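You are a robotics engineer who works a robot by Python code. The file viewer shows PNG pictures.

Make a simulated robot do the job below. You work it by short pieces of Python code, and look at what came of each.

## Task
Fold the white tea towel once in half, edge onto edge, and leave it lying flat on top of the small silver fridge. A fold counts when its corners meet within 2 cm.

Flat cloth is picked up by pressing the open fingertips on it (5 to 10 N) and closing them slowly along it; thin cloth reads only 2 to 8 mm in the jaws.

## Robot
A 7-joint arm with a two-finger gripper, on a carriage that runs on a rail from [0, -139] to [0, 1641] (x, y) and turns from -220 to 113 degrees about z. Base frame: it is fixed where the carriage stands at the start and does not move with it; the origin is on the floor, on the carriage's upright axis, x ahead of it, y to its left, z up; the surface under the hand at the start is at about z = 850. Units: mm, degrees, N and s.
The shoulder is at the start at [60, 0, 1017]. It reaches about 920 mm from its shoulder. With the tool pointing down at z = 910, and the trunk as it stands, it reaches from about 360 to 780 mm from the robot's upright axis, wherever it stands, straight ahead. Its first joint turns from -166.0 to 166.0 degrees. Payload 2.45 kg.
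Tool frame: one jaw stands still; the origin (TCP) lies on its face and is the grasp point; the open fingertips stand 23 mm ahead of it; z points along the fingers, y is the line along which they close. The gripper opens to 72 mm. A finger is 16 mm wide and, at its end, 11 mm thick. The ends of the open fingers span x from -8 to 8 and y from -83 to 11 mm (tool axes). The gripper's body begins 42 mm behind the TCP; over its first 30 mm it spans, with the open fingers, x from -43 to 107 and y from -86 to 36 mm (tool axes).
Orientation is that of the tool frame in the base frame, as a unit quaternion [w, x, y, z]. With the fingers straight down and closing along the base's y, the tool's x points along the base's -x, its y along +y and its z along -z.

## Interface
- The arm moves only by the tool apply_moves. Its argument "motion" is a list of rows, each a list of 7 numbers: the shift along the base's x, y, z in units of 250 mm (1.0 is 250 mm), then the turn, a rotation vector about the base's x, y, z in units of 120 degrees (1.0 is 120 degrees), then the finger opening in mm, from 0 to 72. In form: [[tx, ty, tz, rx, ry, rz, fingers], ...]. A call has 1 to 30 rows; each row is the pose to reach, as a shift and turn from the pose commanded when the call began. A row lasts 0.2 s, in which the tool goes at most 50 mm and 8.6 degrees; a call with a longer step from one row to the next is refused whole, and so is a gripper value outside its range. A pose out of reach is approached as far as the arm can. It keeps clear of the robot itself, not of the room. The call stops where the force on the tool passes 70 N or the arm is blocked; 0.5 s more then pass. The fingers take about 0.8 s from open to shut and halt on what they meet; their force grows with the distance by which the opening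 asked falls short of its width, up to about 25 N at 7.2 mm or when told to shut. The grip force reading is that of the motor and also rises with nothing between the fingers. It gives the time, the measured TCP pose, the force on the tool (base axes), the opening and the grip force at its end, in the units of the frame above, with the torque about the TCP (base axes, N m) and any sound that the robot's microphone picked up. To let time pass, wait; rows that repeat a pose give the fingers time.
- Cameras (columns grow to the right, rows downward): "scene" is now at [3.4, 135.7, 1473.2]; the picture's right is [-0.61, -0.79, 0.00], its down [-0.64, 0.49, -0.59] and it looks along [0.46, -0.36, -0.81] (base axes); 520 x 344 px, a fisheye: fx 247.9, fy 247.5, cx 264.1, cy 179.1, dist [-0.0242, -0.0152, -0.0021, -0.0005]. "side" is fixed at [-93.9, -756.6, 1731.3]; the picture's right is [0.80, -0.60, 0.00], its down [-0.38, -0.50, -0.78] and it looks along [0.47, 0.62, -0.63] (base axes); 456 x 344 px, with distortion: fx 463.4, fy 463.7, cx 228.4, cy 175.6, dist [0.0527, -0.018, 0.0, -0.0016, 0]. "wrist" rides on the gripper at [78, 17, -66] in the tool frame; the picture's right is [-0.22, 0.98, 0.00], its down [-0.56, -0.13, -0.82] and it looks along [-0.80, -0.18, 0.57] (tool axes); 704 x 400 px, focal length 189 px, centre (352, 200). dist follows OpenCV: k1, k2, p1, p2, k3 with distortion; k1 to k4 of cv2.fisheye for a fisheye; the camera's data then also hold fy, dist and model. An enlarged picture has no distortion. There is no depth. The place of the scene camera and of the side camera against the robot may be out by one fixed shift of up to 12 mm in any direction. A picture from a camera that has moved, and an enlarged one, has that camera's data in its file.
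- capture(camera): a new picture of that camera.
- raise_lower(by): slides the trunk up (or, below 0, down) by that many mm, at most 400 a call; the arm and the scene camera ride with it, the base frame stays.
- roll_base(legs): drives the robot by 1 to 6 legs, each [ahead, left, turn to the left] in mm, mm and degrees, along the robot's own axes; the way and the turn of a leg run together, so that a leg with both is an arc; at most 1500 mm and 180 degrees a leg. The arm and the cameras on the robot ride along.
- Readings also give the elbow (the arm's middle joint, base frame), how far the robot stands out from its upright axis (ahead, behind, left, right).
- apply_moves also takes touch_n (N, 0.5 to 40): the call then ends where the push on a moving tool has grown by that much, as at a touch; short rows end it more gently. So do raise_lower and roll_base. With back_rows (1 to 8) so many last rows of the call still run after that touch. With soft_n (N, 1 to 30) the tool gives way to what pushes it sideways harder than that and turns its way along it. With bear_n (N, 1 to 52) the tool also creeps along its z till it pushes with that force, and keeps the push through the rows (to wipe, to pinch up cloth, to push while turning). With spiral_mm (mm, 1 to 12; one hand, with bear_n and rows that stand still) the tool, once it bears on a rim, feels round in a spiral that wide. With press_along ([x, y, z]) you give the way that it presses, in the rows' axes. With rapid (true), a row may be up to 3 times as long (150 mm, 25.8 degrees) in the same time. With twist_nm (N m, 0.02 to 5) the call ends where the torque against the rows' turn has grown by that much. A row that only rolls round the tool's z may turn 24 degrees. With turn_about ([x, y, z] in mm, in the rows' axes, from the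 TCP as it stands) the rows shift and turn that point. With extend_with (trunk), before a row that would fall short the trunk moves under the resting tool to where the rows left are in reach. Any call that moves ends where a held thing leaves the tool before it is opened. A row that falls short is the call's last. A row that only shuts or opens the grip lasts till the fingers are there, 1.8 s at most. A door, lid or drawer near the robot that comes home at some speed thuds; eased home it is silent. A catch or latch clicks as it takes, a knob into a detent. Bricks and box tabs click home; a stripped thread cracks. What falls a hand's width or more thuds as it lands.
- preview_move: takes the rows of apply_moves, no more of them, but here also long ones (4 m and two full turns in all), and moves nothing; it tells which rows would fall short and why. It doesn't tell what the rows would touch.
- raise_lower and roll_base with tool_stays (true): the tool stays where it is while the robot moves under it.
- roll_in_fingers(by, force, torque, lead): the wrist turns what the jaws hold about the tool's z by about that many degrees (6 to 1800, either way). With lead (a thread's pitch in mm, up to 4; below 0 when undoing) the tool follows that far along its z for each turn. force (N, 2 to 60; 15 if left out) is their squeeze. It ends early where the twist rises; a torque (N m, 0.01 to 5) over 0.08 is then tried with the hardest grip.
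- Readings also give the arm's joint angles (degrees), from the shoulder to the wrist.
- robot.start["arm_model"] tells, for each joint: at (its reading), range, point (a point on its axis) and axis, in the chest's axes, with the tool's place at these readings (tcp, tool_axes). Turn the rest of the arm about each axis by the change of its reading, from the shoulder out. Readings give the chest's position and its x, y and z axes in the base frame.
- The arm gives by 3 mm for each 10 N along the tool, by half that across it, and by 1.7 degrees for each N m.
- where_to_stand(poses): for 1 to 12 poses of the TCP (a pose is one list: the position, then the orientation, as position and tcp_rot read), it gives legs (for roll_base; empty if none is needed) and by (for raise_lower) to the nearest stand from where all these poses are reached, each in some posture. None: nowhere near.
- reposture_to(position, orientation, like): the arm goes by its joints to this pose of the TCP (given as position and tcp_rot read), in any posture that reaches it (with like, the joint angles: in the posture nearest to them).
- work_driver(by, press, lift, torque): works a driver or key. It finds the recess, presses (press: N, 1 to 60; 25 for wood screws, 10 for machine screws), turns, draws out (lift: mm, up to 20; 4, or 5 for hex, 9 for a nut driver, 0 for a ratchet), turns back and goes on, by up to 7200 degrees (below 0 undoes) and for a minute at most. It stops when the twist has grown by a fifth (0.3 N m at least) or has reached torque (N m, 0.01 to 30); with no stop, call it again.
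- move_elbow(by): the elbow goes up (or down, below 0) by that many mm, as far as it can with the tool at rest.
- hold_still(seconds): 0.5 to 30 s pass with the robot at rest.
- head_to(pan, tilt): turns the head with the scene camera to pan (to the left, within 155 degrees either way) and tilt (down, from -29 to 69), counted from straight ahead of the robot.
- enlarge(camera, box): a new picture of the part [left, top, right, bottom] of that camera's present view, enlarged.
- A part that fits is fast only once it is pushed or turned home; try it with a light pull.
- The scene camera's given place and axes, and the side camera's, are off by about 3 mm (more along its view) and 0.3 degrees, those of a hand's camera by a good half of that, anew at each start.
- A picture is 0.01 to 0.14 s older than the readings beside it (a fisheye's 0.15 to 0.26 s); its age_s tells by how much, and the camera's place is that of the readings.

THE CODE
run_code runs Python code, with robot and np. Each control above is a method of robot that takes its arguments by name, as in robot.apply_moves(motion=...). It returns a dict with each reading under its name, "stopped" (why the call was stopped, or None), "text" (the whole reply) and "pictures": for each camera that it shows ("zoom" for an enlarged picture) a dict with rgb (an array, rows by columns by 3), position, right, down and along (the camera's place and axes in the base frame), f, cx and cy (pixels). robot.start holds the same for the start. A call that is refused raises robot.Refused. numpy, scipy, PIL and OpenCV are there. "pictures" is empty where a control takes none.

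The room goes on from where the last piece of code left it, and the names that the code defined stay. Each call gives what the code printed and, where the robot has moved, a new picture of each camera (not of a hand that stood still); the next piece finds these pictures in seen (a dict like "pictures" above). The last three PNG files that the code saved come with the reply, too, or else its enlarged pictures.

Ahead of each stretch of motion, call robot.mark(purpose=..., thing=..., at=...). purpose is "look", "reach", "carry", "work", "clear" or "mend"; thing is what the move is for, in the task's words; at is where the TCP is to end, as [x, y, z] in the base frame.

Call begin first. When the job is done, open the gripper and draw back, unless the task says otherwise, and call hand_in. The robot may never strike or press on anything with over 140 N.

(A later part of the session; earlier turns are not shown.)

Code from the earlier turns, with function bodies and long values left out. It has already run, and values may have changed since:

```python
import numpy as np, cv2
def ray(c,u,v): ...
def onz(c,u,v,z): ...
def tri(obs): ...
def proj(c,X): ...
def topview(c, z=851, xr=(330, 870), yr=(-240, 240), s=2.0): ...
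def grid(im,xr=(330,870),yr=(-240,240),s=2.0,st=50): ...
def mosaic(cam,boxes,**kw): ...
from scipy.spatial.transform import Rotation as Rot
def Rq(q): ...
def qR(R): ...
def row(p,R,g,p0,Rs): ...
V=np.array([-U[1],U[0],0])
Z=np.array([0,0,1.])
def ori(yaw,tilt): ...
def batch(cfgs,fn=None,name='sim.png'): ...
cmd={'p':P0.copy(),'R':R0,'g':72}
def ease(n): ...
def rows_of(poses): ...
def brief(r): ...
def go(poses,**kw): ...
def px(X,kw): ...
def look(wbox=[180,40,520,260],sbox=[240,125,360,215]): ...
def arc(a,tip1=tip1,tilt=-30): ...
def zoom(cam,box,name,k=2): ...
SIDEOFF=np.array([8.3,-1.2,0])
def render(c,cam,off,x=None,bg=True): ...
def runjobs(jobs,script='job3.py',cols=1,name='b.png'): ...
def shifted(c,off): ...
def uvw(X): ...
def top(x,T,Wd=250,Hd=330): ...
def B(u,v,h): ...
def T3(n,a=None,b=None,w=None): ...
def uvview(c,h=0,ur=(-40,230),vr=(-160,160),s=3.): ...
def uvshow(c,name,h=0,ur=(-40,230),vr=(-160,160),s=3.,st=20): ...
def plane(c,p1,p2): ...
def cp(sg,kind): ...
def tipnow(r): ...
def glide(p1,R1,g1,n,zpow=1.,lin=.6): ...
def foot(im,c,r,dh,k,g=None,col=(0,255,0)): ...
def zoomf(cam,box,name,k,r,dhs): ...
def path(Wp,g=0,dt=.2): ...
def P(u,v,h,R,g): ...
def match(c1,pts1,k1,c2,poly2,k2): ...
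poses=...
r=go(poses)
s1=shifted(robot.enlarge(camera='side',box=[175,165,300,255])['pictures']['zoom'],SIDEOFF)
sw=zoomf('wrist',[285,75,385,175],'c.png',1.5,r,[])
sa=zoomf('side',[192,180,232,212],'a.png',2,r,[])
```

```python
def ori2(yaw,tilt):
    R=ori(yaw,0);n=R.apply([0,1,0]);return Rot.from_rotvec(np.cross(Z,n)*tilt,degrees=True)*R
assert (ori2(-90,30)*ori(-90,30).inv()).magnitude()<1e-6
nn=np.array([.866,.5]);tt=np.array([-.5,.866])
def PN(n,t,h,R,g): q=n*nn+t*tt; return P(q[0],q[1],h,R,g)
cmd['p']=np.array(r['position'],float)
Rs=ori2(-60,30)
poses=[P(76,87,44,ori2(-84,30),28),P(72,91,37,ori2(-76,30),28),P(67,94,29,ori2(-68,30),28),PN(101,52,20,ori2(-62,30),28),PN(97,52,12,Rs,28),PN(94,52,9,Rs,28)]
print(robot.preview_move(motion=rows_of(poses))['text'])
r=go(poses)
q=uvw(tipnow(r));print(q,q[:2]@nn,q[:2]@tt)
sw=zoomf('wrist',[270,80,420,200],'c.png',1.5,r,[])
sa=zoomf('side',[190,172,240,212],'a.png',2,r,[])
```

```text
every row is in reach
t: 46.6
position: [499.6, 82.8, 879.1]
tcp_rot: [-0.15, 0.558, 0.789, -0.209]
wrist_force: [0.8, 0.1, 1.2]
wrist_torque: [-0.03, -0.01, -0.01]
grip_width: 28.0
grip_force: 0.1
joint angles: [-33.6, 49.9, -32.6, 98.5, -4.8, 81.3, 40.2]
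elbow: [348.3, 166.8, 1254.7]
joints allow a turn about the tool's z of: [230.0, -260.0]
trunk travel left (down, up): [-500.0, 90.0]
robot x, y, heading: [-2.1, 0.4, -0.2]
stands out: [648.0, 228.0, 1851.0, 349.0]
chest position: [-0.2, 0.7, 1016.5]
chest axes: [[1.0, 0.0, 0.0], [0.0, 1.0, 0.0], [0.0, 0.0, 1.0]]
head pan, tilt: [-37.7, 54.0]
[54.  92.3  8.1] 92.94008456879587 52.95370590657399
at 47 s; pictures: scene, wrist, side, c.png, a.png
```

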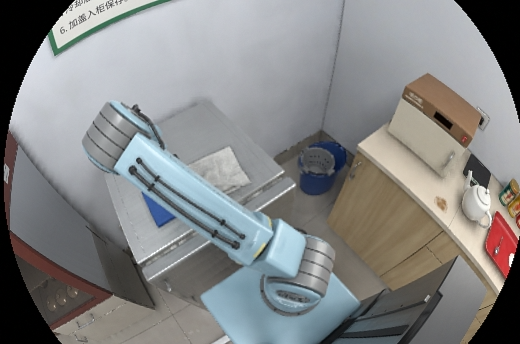

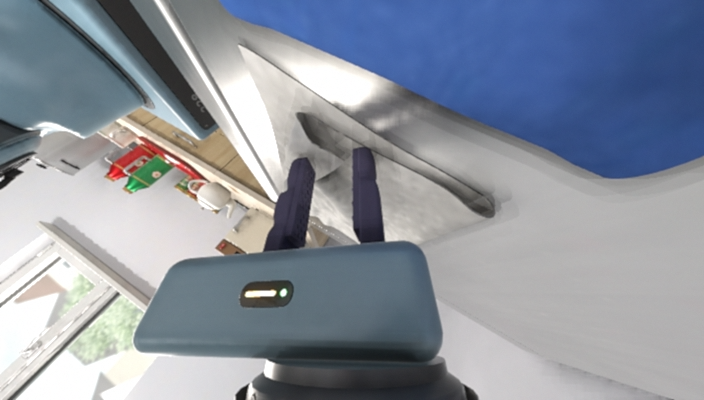

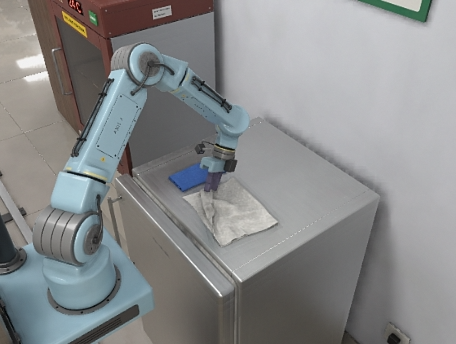

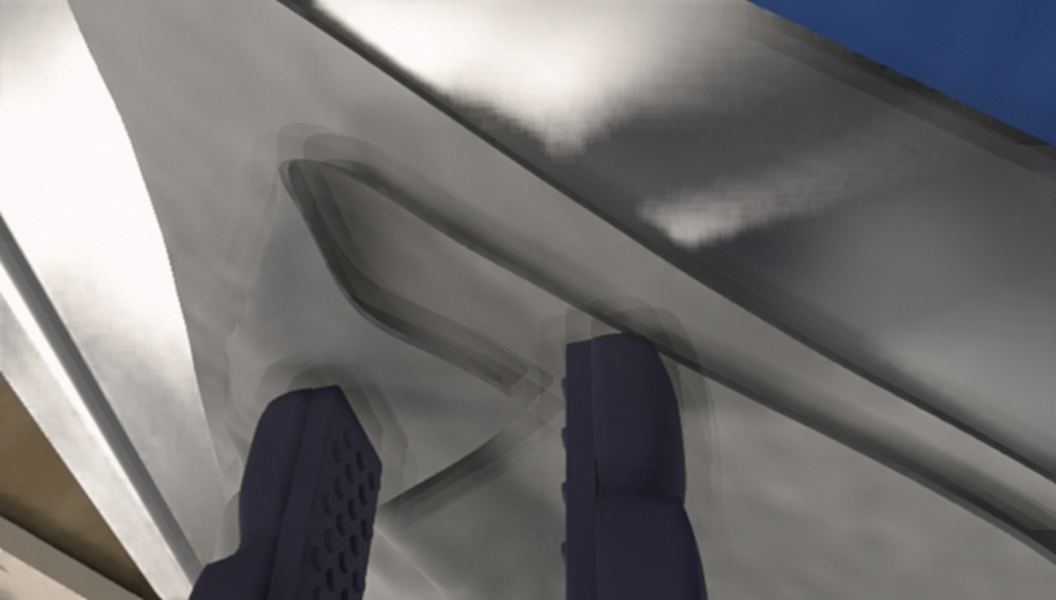

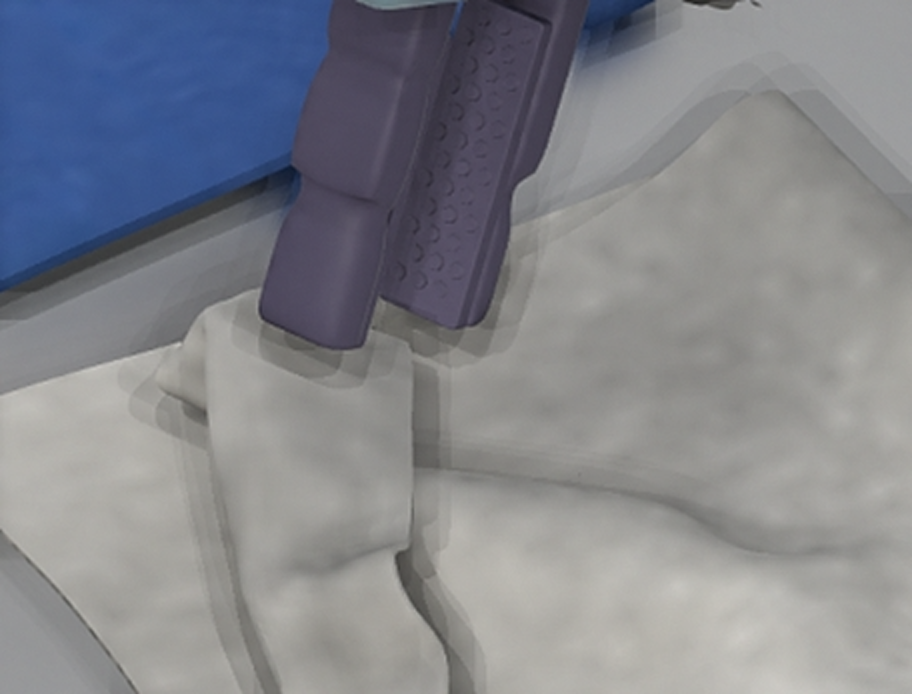

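```python
def nth(X): q=uvw(X);return np.array([q[:2]@nn,q[:2]@tt,q[2]])
print(nth(T3('corner',(412,343),None,(533,402))))
print(nth(T3('fingertip R',(457,330),None,(568,470))), nth(T3('fingertip L',(381,297),None,(567,345))))
print(nth(tipnow(r)+Rq(r['tcp_rot']).apply([8,0,0])),nth(tipnow(r)+Rq(r['tcp_rot']).apply([-8,0,0])))
sw=zoomf('wrist',[315,130,375,180],'c.png',1.5,r,[])
sa=zoomf('side',[203,182,225,198],'a.png',2,r,[])
```

```text
corner [485.   73.5 858.9] uvh [51.3 86.2  7.9] [0.4, 0.4]
[87.5 48.9  7.9]
fingertip R [491.8  68.5 862.1] uvh [58.9 82.5 11.1] [1.4, 1.4]
fingertip L [488.4  86.5 858.4] uvh [52.3 99.6  7.4] [0.7, 0.7]
[92.3 42.  11.1] [95.  60.1  7.4]
[93.  61.   8.2] [92.9 45.   8.1]
at 47 s; pictures: c.png, a.png
```

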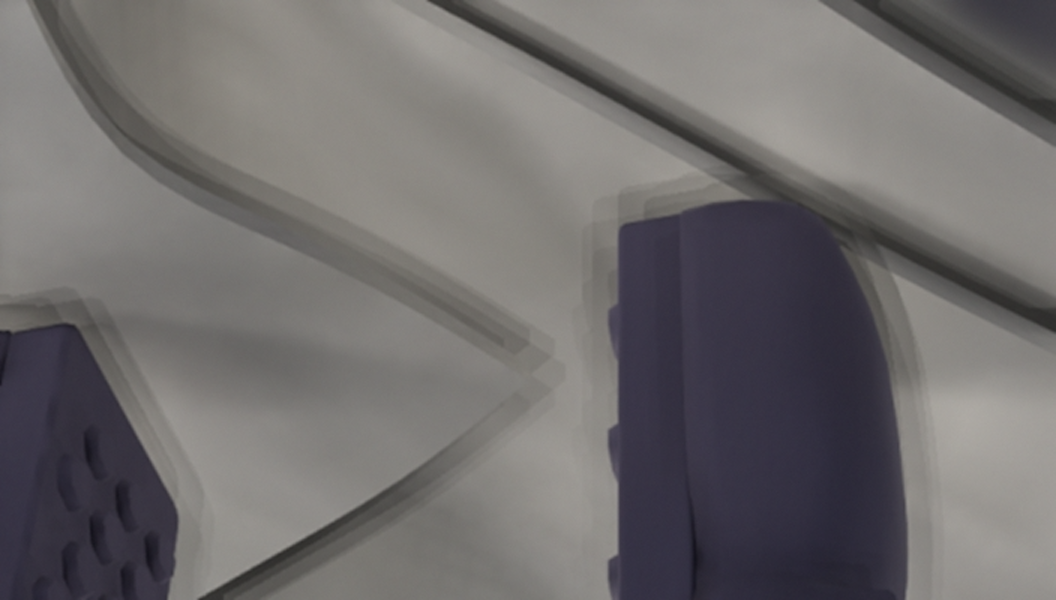

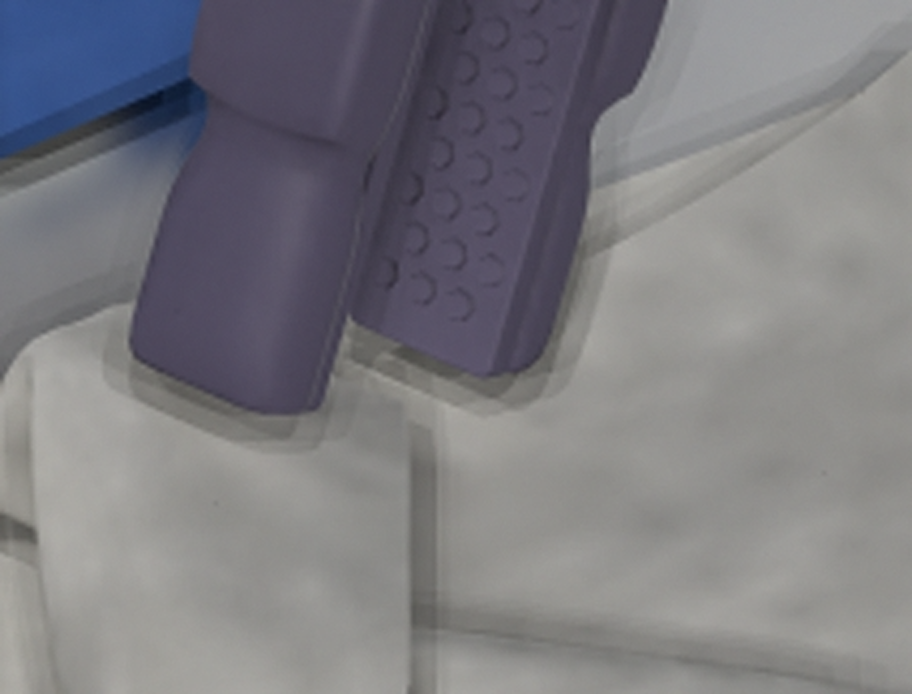

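```python
cmd['p']=np.array(r['position'],float)
poses=[PN(90,55,7.6,Rs,28),PN(85,56,7.5,Rs,28),PN(80,56,7.5,Rs,28),PN(76,56,7.5,Rs,28),PN(74,56,7.5,Rs,24)]+[PN(74,56,7.5,Rs,g) for g in [18,12,6,0,0]]
r=go(poses)
q=uvw(tipnow(r));print(q,q[:2]@nn,q[:2]@tt)
sw=zoomf('wrist',[270,80,420,200],'c.png',1.5,r,[])
sa=zoomf('side',[190,172,240,212],'a.png',2,r,[])
```

```text
t: 49.0
position: [483.1, 80.2, 879.6]
tcp_rot: [-0.15, 0.558, 0.789, -0.209]
wrist_force: [-0.9, 0.3, 0.8]
mean force: [0.07, -0.18, 0.05]
wrist_torque: [-0.01, -0.02, -0.01]
grip_width: 0.2
grip_force: 19.5
joint angles: [-34.5, 48.3, -32.9, 102.7, -3.6, 78.2, 40.8]
elbow: [338.4, 168.0, 1264.7]
joints allow a turn about the tool's z of: [230.0, -260.0]
trunk travel left (down, up): [-500.0, 90.0]
robot x, y, heading: [-2.1, 0.4, -0.2]
stands out: [630.0, 228.0, 1851.0, 349.0]
chest position: [-0.2, 0.7, 1016.5]
chest axes: [[1.0, 0.0, 0.0], [0.0, 1.0, 0.0], [0.0, 0.0, 1.0]]
head pan, tilt: [-37.7, 54.0]
[38.3 86.8  8.6] 76.52436286941503 56.039448061790026
at 49 s; pictures: scene, wrist, side, c.png, a.png
```

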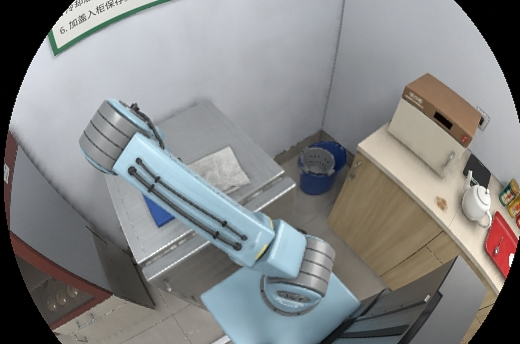

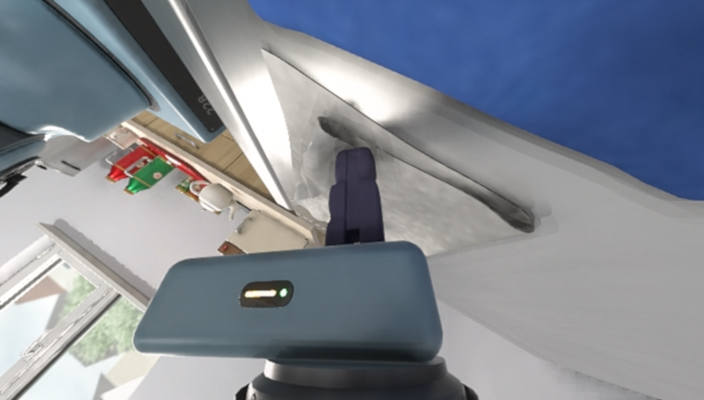

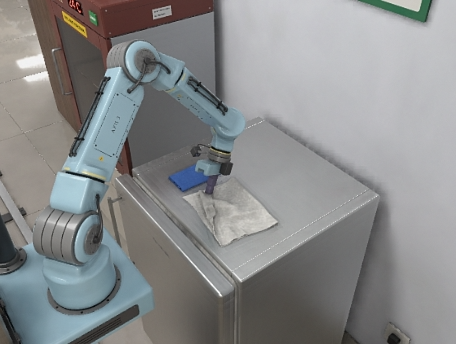

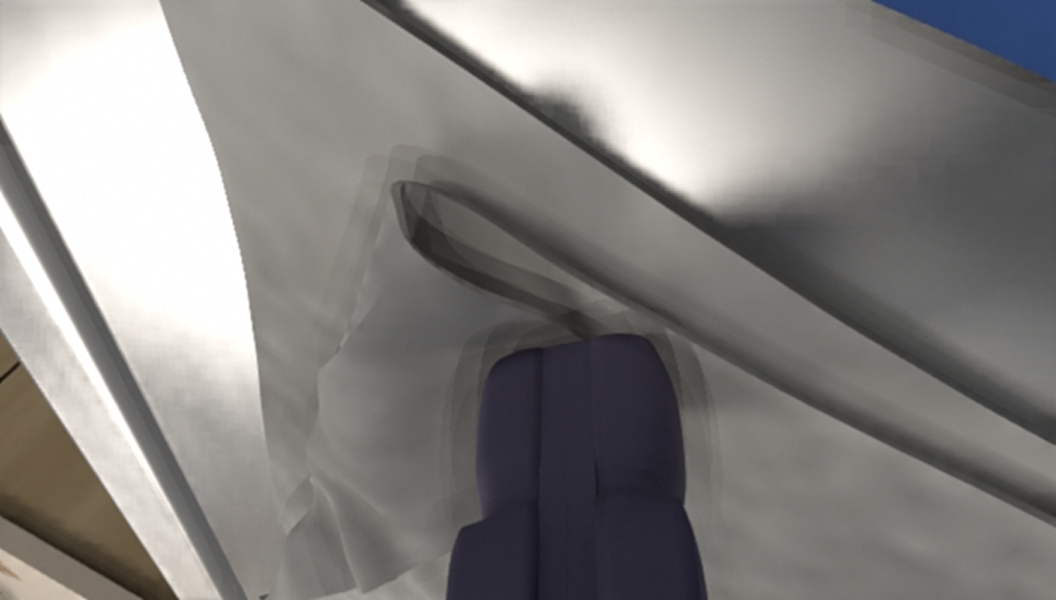

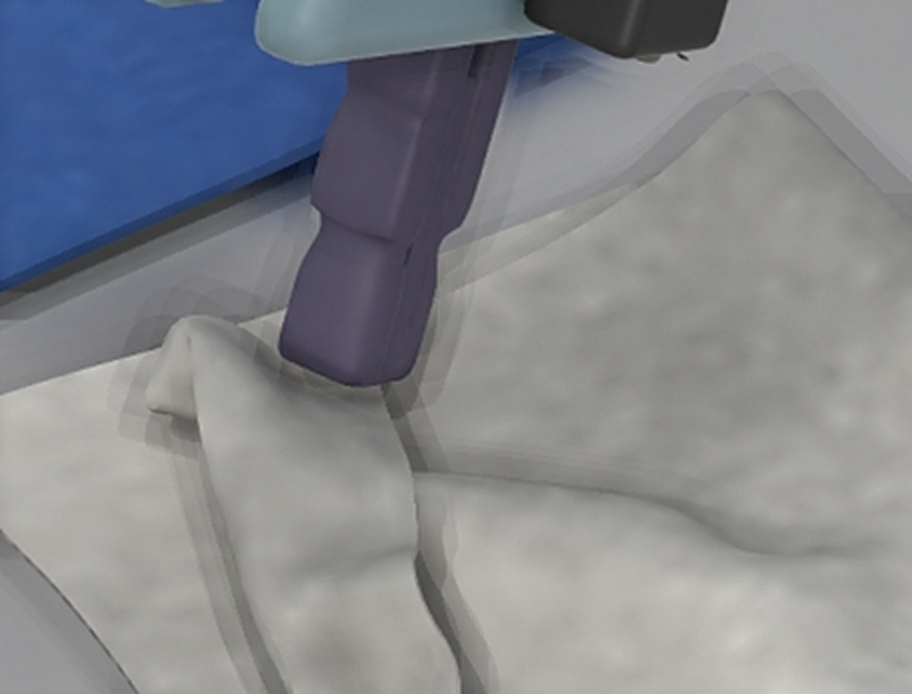

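```python
cmd['p']=np.array(r['position'],float)
poses=[P(39,88,15,Rs,0),P(41,92,24,ori2(-55,30),14),P(42,99,28,ori2(-47,31),28),P(43,105,26,ori2(-40,32),32),P(43,107,23,ori2(-36,33),32)]
print(robot.preview_move(motion=rows_of(poses))['text'])
robot.mark(purpose='mend',thing='left corner of the white tea towel',at=[float(v) for v in P(32,90,8,ori2(-36,33),32)[0]])
r=go(poses)
print(uvw(tipnow(r)))
sw=zoomf('wrist',[260,80,410,200],'c.png',1.5,r,[])
sa=zoomf('side',[190,175,235,211],'a.png',2,r,[])
```

```text
every row is in reach
t: 50.5
position: [490.3, 103.6, 893.6]
tcp_rot: [-0.114, 0.376, 0.882, -0.26]
wrist_force: [-0.2, -0.3, -0.2]
wrist_torque: [0.03, -0.03, -0.01]
grip_width: 31.8
grip_force: 0.0
joint angles: [-39.4, 47.5, -30.6, 100.4, -16.1, 78.0, 32.3]
elbow: [321.0, 188.7, 1267.2]
joints allow a turn about the tool's z of: [250.0, -240.0]
trunk travel left (down, up): [-500.0, 90.0]
robot x, y, heading: [-2.1, 0.4, -0.2]
stands out: [620.0, 228.0, 1851.0, 349.0]
chest position: [-0.0, 0.7, 1016.5]
chest axes: [[1.0, 0.0, -0.0002], [0.0, 1.0, 0.0], [0.0002, 0.0, 1.0]]
head pan, tilt: [-37.7, 54.0]
[ 43.6 106.7  23.3]
at 50 s; pictures: scene, wrist, side, c.png, a.png
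```

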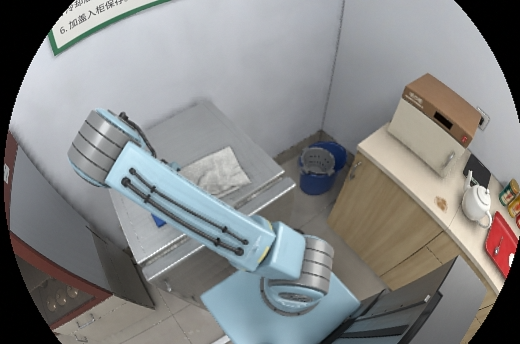

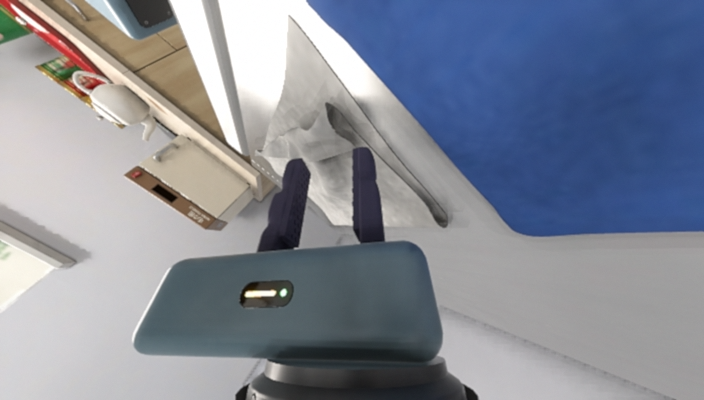

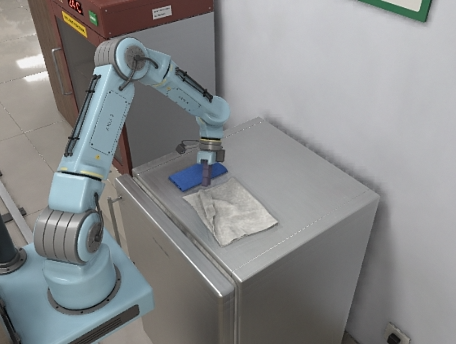

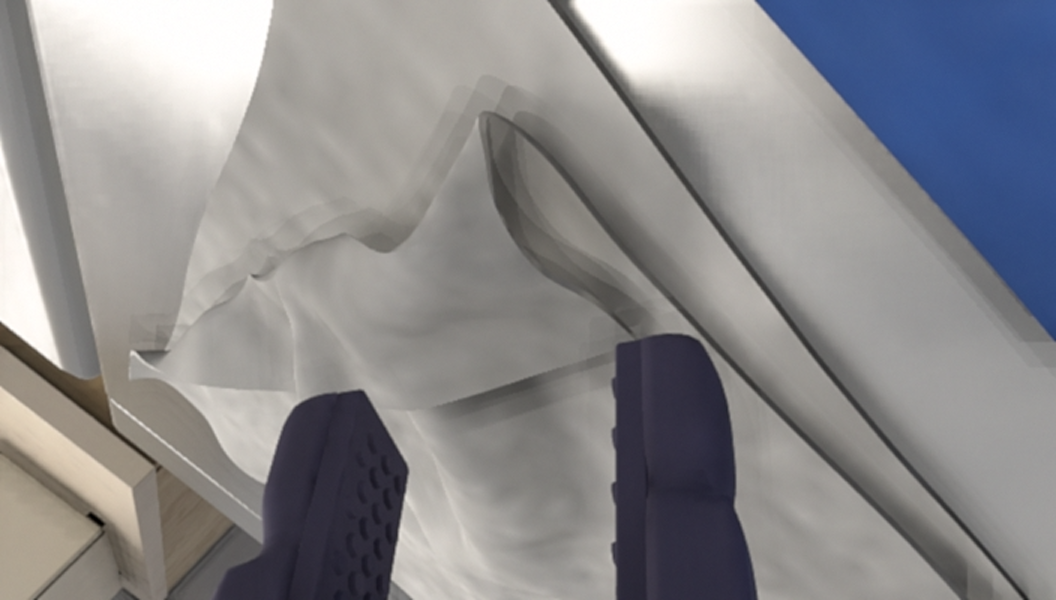

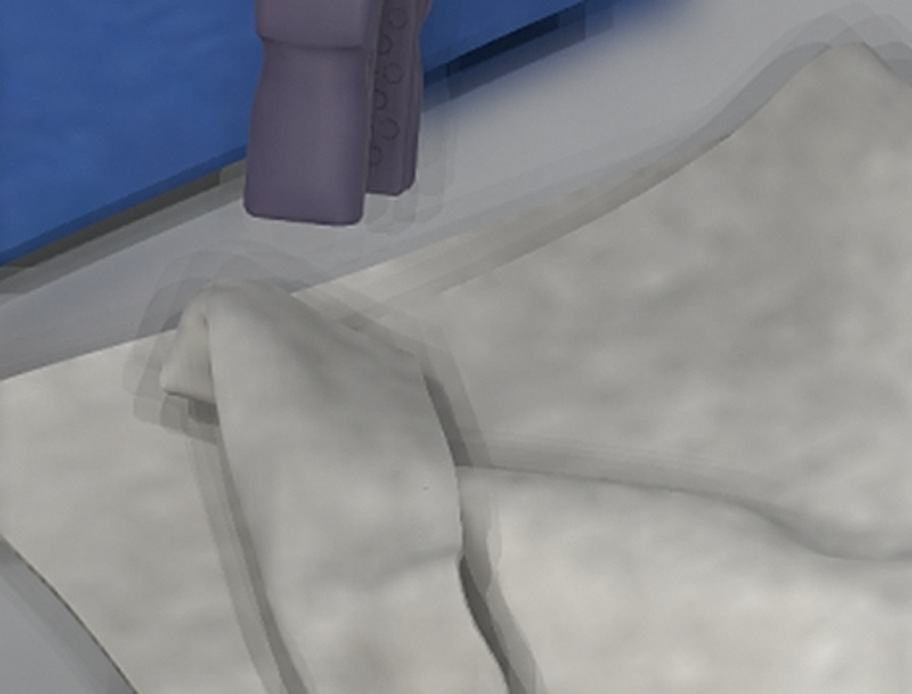

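```python
T3('corner',(418,356),None,(640,342))
T3('fold',(163,385),None,(482,114))
match(sw,[(610,310),(580,293),(545,272),(518,243),(497,205),(487,160)],1.5,sa,[(418,356),(375,340),(335,320),(295,296),(265,285),(230,281),(205,288),(185,308),(170,350),(163,385)],2)
print('far');match(sw,[(580,365),(520,383),(440,405)],1.5,sa,[(418,356),(435,410),(455,465),(461,520),(462,560)],2)
sw2=zoomf('wrist',[315,95,375,160],'c.png',1.5,r,[])
sa2=zoomf('side',[197,184,219,200],'a.png',2,r,[])
```

```text
corner [480.4  76.9 852.9] uvh [46.2 88.6  1.9] [0.5, 0.5]
fold [445.5  92.1 854.9] uvh [ 9.1 97.3  3.9] [0.9, 0.9]
(610, 310) [369. 337.] [39.4 92.2  5.1] 0.0
(580, 293) [329. 316.] [34.2 95.   9.1] 0.0
(545, 272) [284. 292.] [28.6 98.3 13.5] 0.0
(518, 243) [246. 283.] [ 23.5 100.7  15.4] 0.0
(497, 205) [211. 286.] [ 18.7 102.4  15.3] 0.0
(487, 160) [185. 309.] [ 14.4 102.7  12.3] 0.0
far
(580, 365) [418. 356.] [43.1 82.   8.2] 0.3
(520, 383) [421. 364.] [39.7 74.2 13.6] 0.0
(440, 405) [436. 411.] [35.  58.6 18.6] 0.0
at 50 s; pictures: c.png, a.png
```

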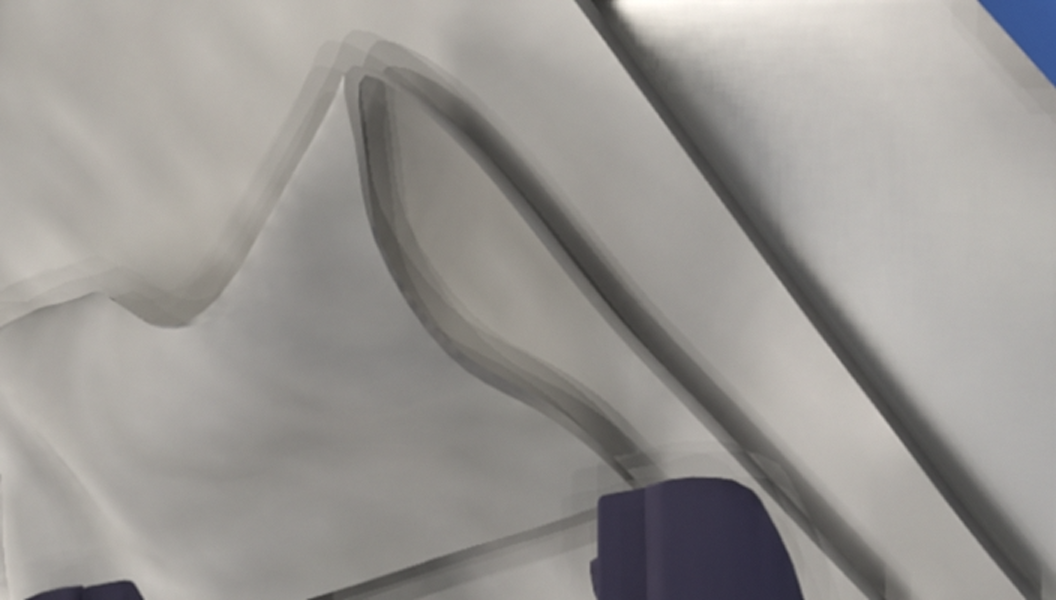

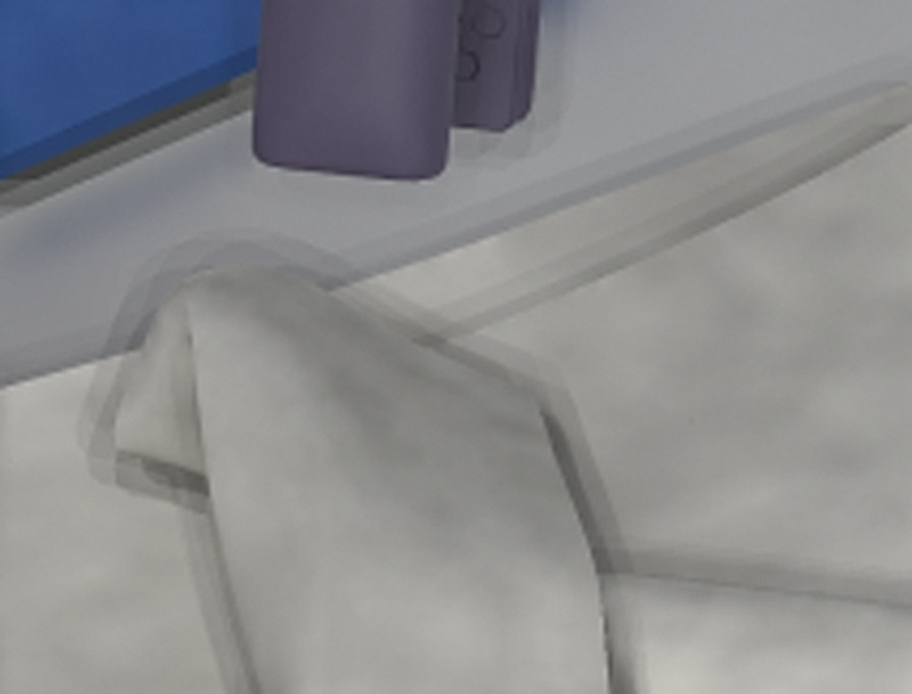

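```python
sw3=zoomf('wrist',[400,170,470,240],'c.png',1.5,r,[])
sa3=zoomf('side',[220,170,250,193],'a.png',2,r,[])
sw4=zoomf('wrist',[250,0,470,240],'d.png',1.5,r,[])
```

```text
at 50 s; pictures: c.png, a.png, d.png
```

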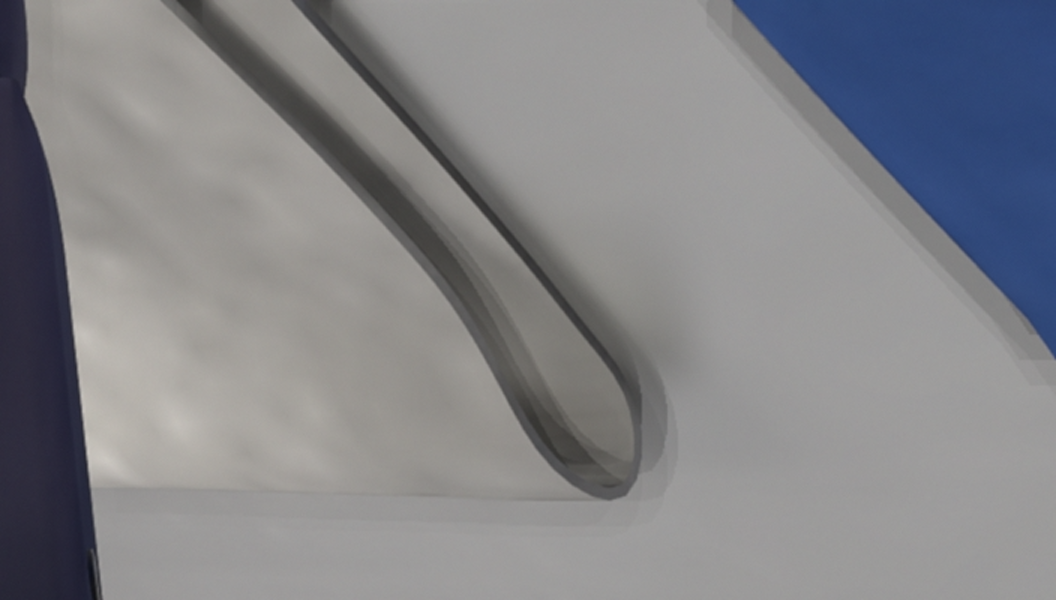

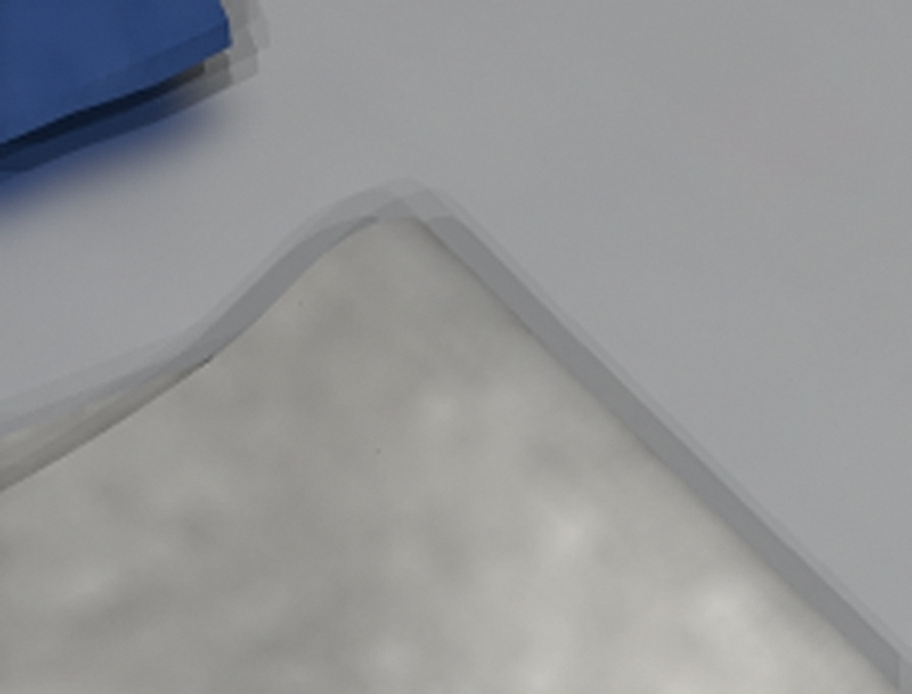

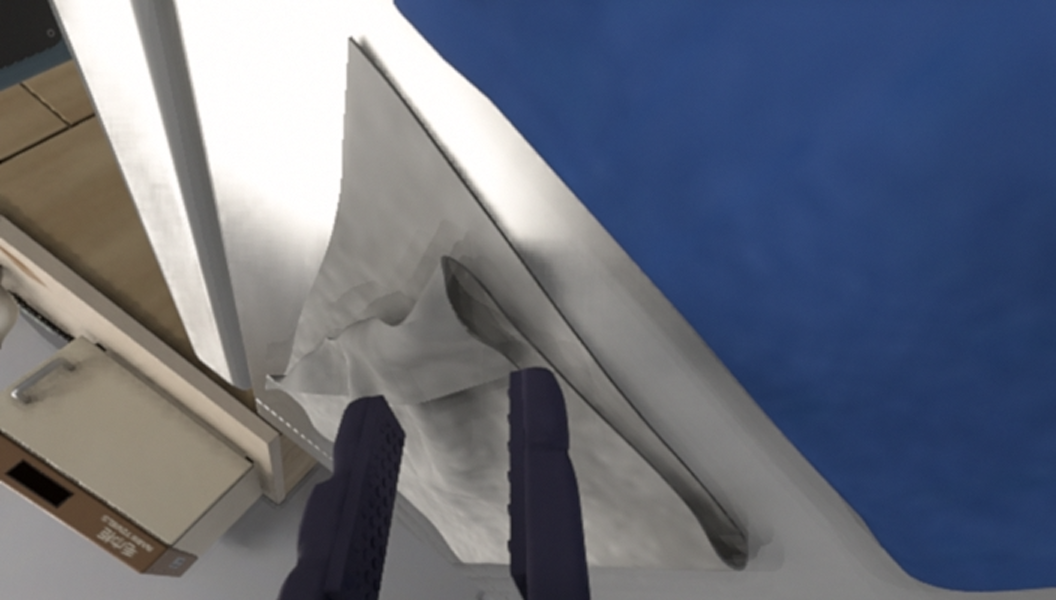

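```python
X,e=tri([(sa3,415/2,217/2),(sw3,615/1.5,498/1.5)]);print('loop',uvw(X),e)
X,e=tri([(sa3,370/2,218/2),(sw3,575/1.5,487/1.5)]);print('loop top',uvw(X),e)
print('nl',uvw(onz(sw4,350/1.5,37/1.5,851.5)))
print('bottom',[uvw(onz(sw3,a/1.5,b/1.5,851.5)) for a,b in [(295,0),(500,230),(610,370)]])
def onv(c,a,b,v):
    o,d=ray(c,a,b);return uvw(o+d*(v-uvw(o)[1])/(d@V))
for v_ in (116,119): print(v_,[onv(sw3,a/1.5,b/1.5,v_) for a,b in [(610,370),(632,400),(640,450),(630,488),(610,498),(575,487),(525,425),(460,315)]])
```

```text
loop [134.5 116.6   8.7] [np.float64(0.7), np.float64(0.7)]
loop top [129.3 116.1  11.1] [np.float64(0.4), np.float64(0.4)]
nl [-28.3 114.    0.5]
bottom [array([ 77.3, 114.4,   0.5]), array([105.8, 117.1,   0.5]), array([125.1, 117.6,   0.5])]
116 [array([127. , 116. ,  -1.1]), array([131.4, 116. ,  -1. ]), array([135.2, 116. ,   1.9]), array([136. , 116. ,   5.7]), array([133.9, 116. ,   8.4]), array([129. , 116. ,  10.8]), array([119.9, 116. ,  10.8]), array([107.2, 116. ,   8.9])]
119 [array([123.2, 119. ,   2. ]), array([127.5, 119. ,   2. ]), array([131.1, 119. ,   4.9]), array([131.8, 119. ,   8.5]), array([129.9, 119. ,  11.1]), array([125.1, 119. ,  13.4]), array([116.3, 119. ,  13.4]), array([104.1, 119. ,  11.6])]
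at 50 s; pictures: none, as the robot has not moved
```

```python
cmd['p']=np.array(r['position'],float)
Rs=ori2(-30,33);m_=np.array([.5,.866]);c0=np.array([25.,100])
def PM(d,h,R,g): q=c0+m_*d; return P(q[0],q[1],h,R,g)
poses=[P(37,110,19,ori2(-33,33),32),P(31.5,109.5,12,Rs,32),PM(6,8,Rs,32),PM(1,7.2,Rs,32),PM(-5,7.2,Rs,32),PM(-11,7.2,Rs,32),PM(-13,7.2,Rs,32)]
r=go(poses)
print(uvw(tipnow(r)))
sw=zoomf('wrist',[270,85,410,195],'c.png',1.5,r,[])
sa=zoomf('side',[190,175,235,211],'a.png',2,r,[])
```

```text
t: 52.2
position: [458.8, 89.8, 876.9]
tcp_rot: [-0.099, 0.331, 0.9, -0.266]
wrist_force: [0.2, -0.7, -0.6]
wrist_torque: [0.01, -0.02, 0.01]
grip_width: 31.8
grip_force: 0.1
joint angles: [-41.3, 46.0, -30.3, 108.8, -15.2, 67.5, 33.2]
elbow: [310.9, 194.2, 1275.8]
joints allow a turn about the tool's z of: [260.0, -240.0]
trunk travel left (down, up): [-500.0, 90.0]
robot x, y, heading: [-2.1, 0.4, -0.2]
stands out: [583.0, 228.0, 1851.0, 349.0]
chest position: [-0.3, 0.7, 1016.5]
chest axes: [[1.0, 0.0, 0.0001], [0.0, 1.0, 0.0001], [-0.0001, -0.0001, 1.0]]
head pan, tilt: [-37.7, 54.0]
[16.3 86.7  6.6]
at 52 s; pictures: scene, wrist, side, c.png, a.png
```

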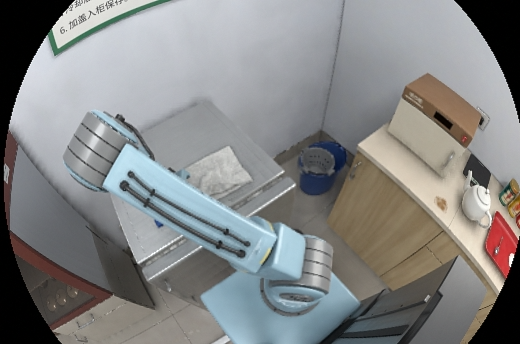

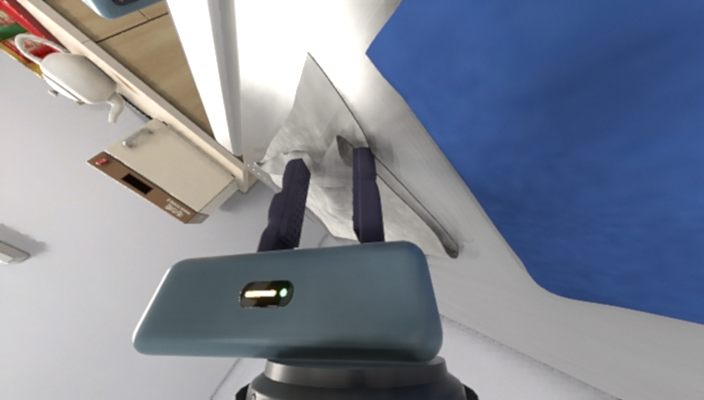

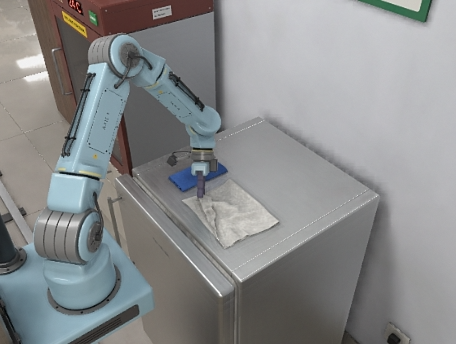

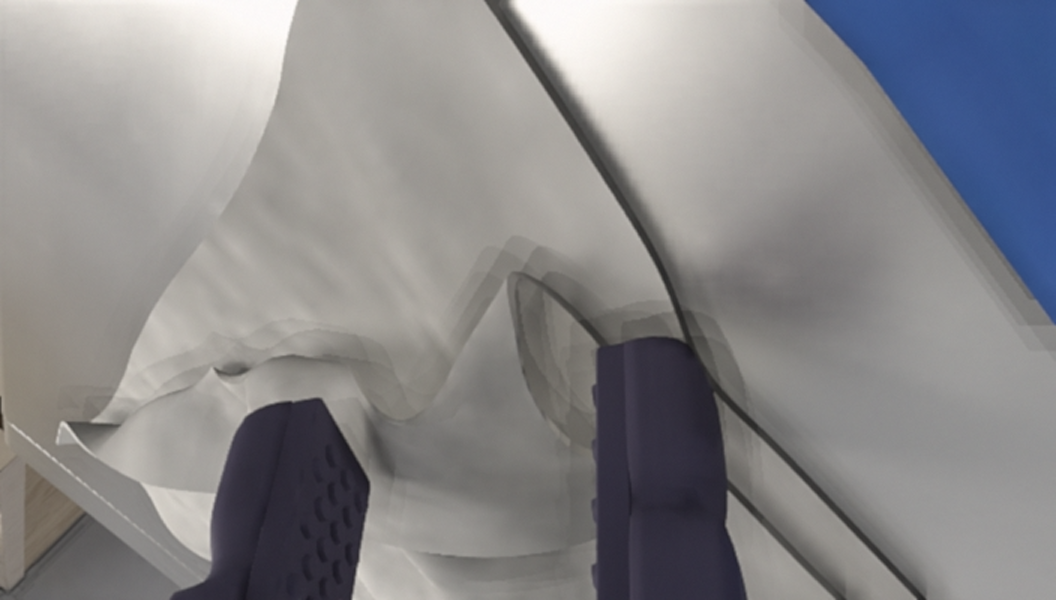

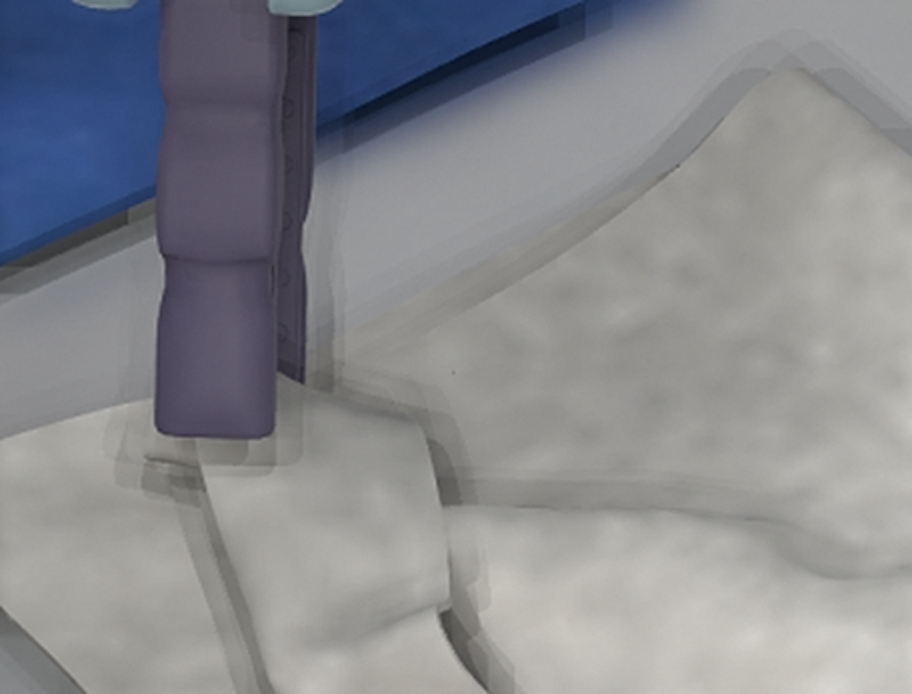

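```python
p=np.array(r['position']);Rm=Rq(r['tcp_rot'])
for d in [0,5,10,15]:
    print(d,proj(sa,p+Rm.apply([-8,0,23-d]))*2,proj(sa,p+Rm.apply([8,0,23-d]))*2,proj(sw,p+Rm.apply([-8,0,23-d]))*1.5,proj(sw,p+Rm.apply([8,0,23-d]))*1.5)
print(proj(sa,p+Rm.apply([-8,-40,23]))*2,proj(sa,p+Rm.apply([8,-40,23]))*2)
s1=shifted(robot.enlarge(camera='side',box=[175,165,300,255])['pictures']['zoom'],SIDEOFF)
uvshow(s1,'v1.png',h=1,ur=(-60,220));
sw2=zoomf('wrist',[320,125,375,180],'c.png',1.5,r,[])
```

```text
0 [295.6 400. ] [187.6 395.6] [591.7 442.4] [559.4 338.3]
5 [296.6 366.5] [188.5 362.1] [591.7 472.9] [558.5 369.7]
10 [297.6 332.9] [189.4 328.5] [591.7 504.9] [557.6 402.8]
15 [298.5 299.3] [190.4 294.9] [591.7 538.5] [556.6 437.8]
[267.6 440.7] [156.3 436.2]
at 52 s; pictures: v1.png, c.png
```

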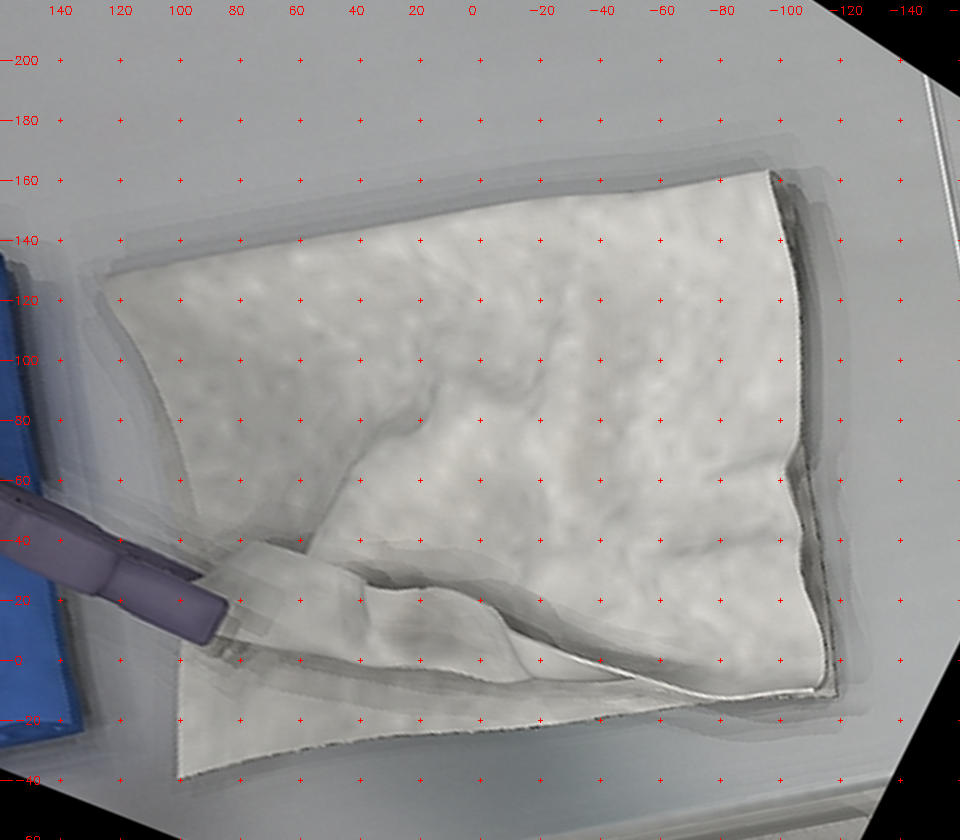

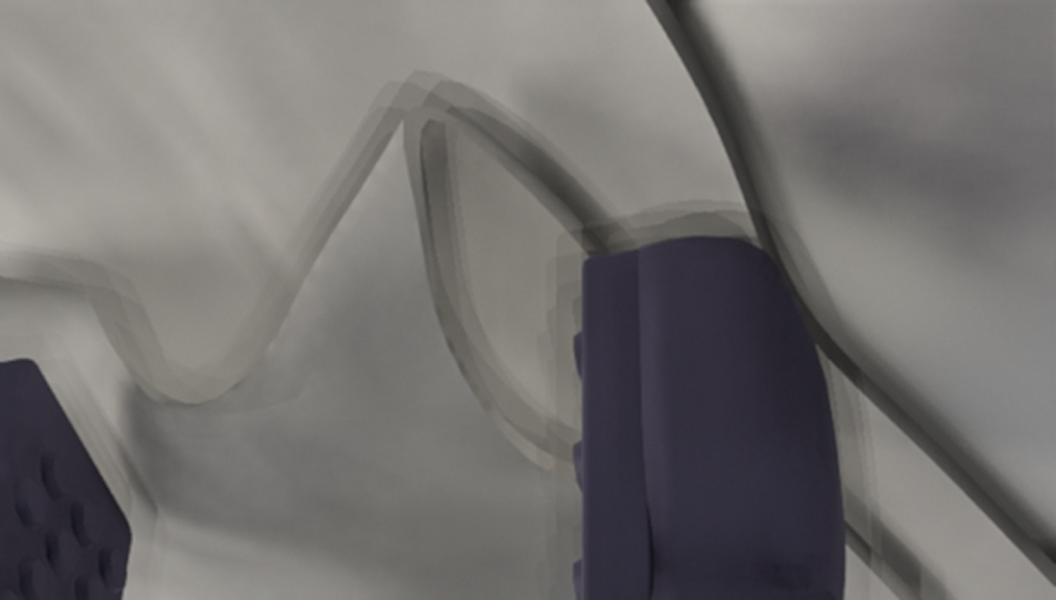

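```python
cmd['p']=np.array(r['position'],float)
c0=np.array([16.3,86.7]);Rs=ori2(-30,26)
poses=[PM(0,8.6,ori2(-30,29),34),PM(-2,9,Rs,36),PM(-6,9,Rs,36),PM(-9,9,Rs,36)]
r=go(poses)
print(uvw(tipnow(r)))
sw=zoomf('wrist',[290,105,400,190],'c.png',1.5,r,[])
sa=zoomf('side',[188,180,228,212],'a.png',2,r,[])
p=np.array(r['position']);Rm=Rq(r['tcp_rot'])
for d in [0,5,10,15]:
    print(d,proj(sa,p+Rm.apply([-8,0,23-d]))*2,proj(sa,p+Rm.apply([8,0,23-d]))*2,proj(sw,p+Rm.apply([-8,0,23-d]))*1.5,proj(sw,p+Rm.apply([8,0,23-d]))*1.5)
```

```text
t: 53.3
position: [452.2, 84.0, 881.6]
tcp_rot: [-0.079, 0.335, 0.915, -0.212]
wrist_force: [0.1, 0.6, 0.5]
wrist_torque: [0.01, -0.02, -0.01]
grip_width: 36.9
grip_force: 0.2
joint angles: [-39.6, 41.9, -29.5, 113.7, -10.5, 58.7, 33.6]
elbow: [299.9, 175.2, 1299.1]
joints allow a turn about the tool's z of: [260.0, -250.0]
trunk travel left (down, up): [-500.0, 90.0]
robot x, y, heading: [-2.1, 0.4, -0.2]
stands out: [564.0, 228.0, 1851.0, 349.0]
chest position: [-0.3, 0.7, 1016.5]
chest axes: [[1.0, 0.0, 0.0001], [0.0, 1.0, 0.0], [-0.0001, 0.0, 1.0]]
head pan, tilt: [-37.7, 54.0]
[12.  81.8 10. ]
0 [358.6 353.7] [236.8 348.9] [583.9 435.2] [541.8 297.6]
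5 [359.2 316.7] [237.2 312. ] [584.1 475.5] [540.8 339. ]
10 [359.8 279.7] [237.7 275. ] [584.2 517.8] [539.8 382.7]
15 [360.4 242.7] [238.2 237.9] [584.4 562.2] [538.7 428.9]
at 54 s; pictures: scene, wrist, side, c.png, a.png
```

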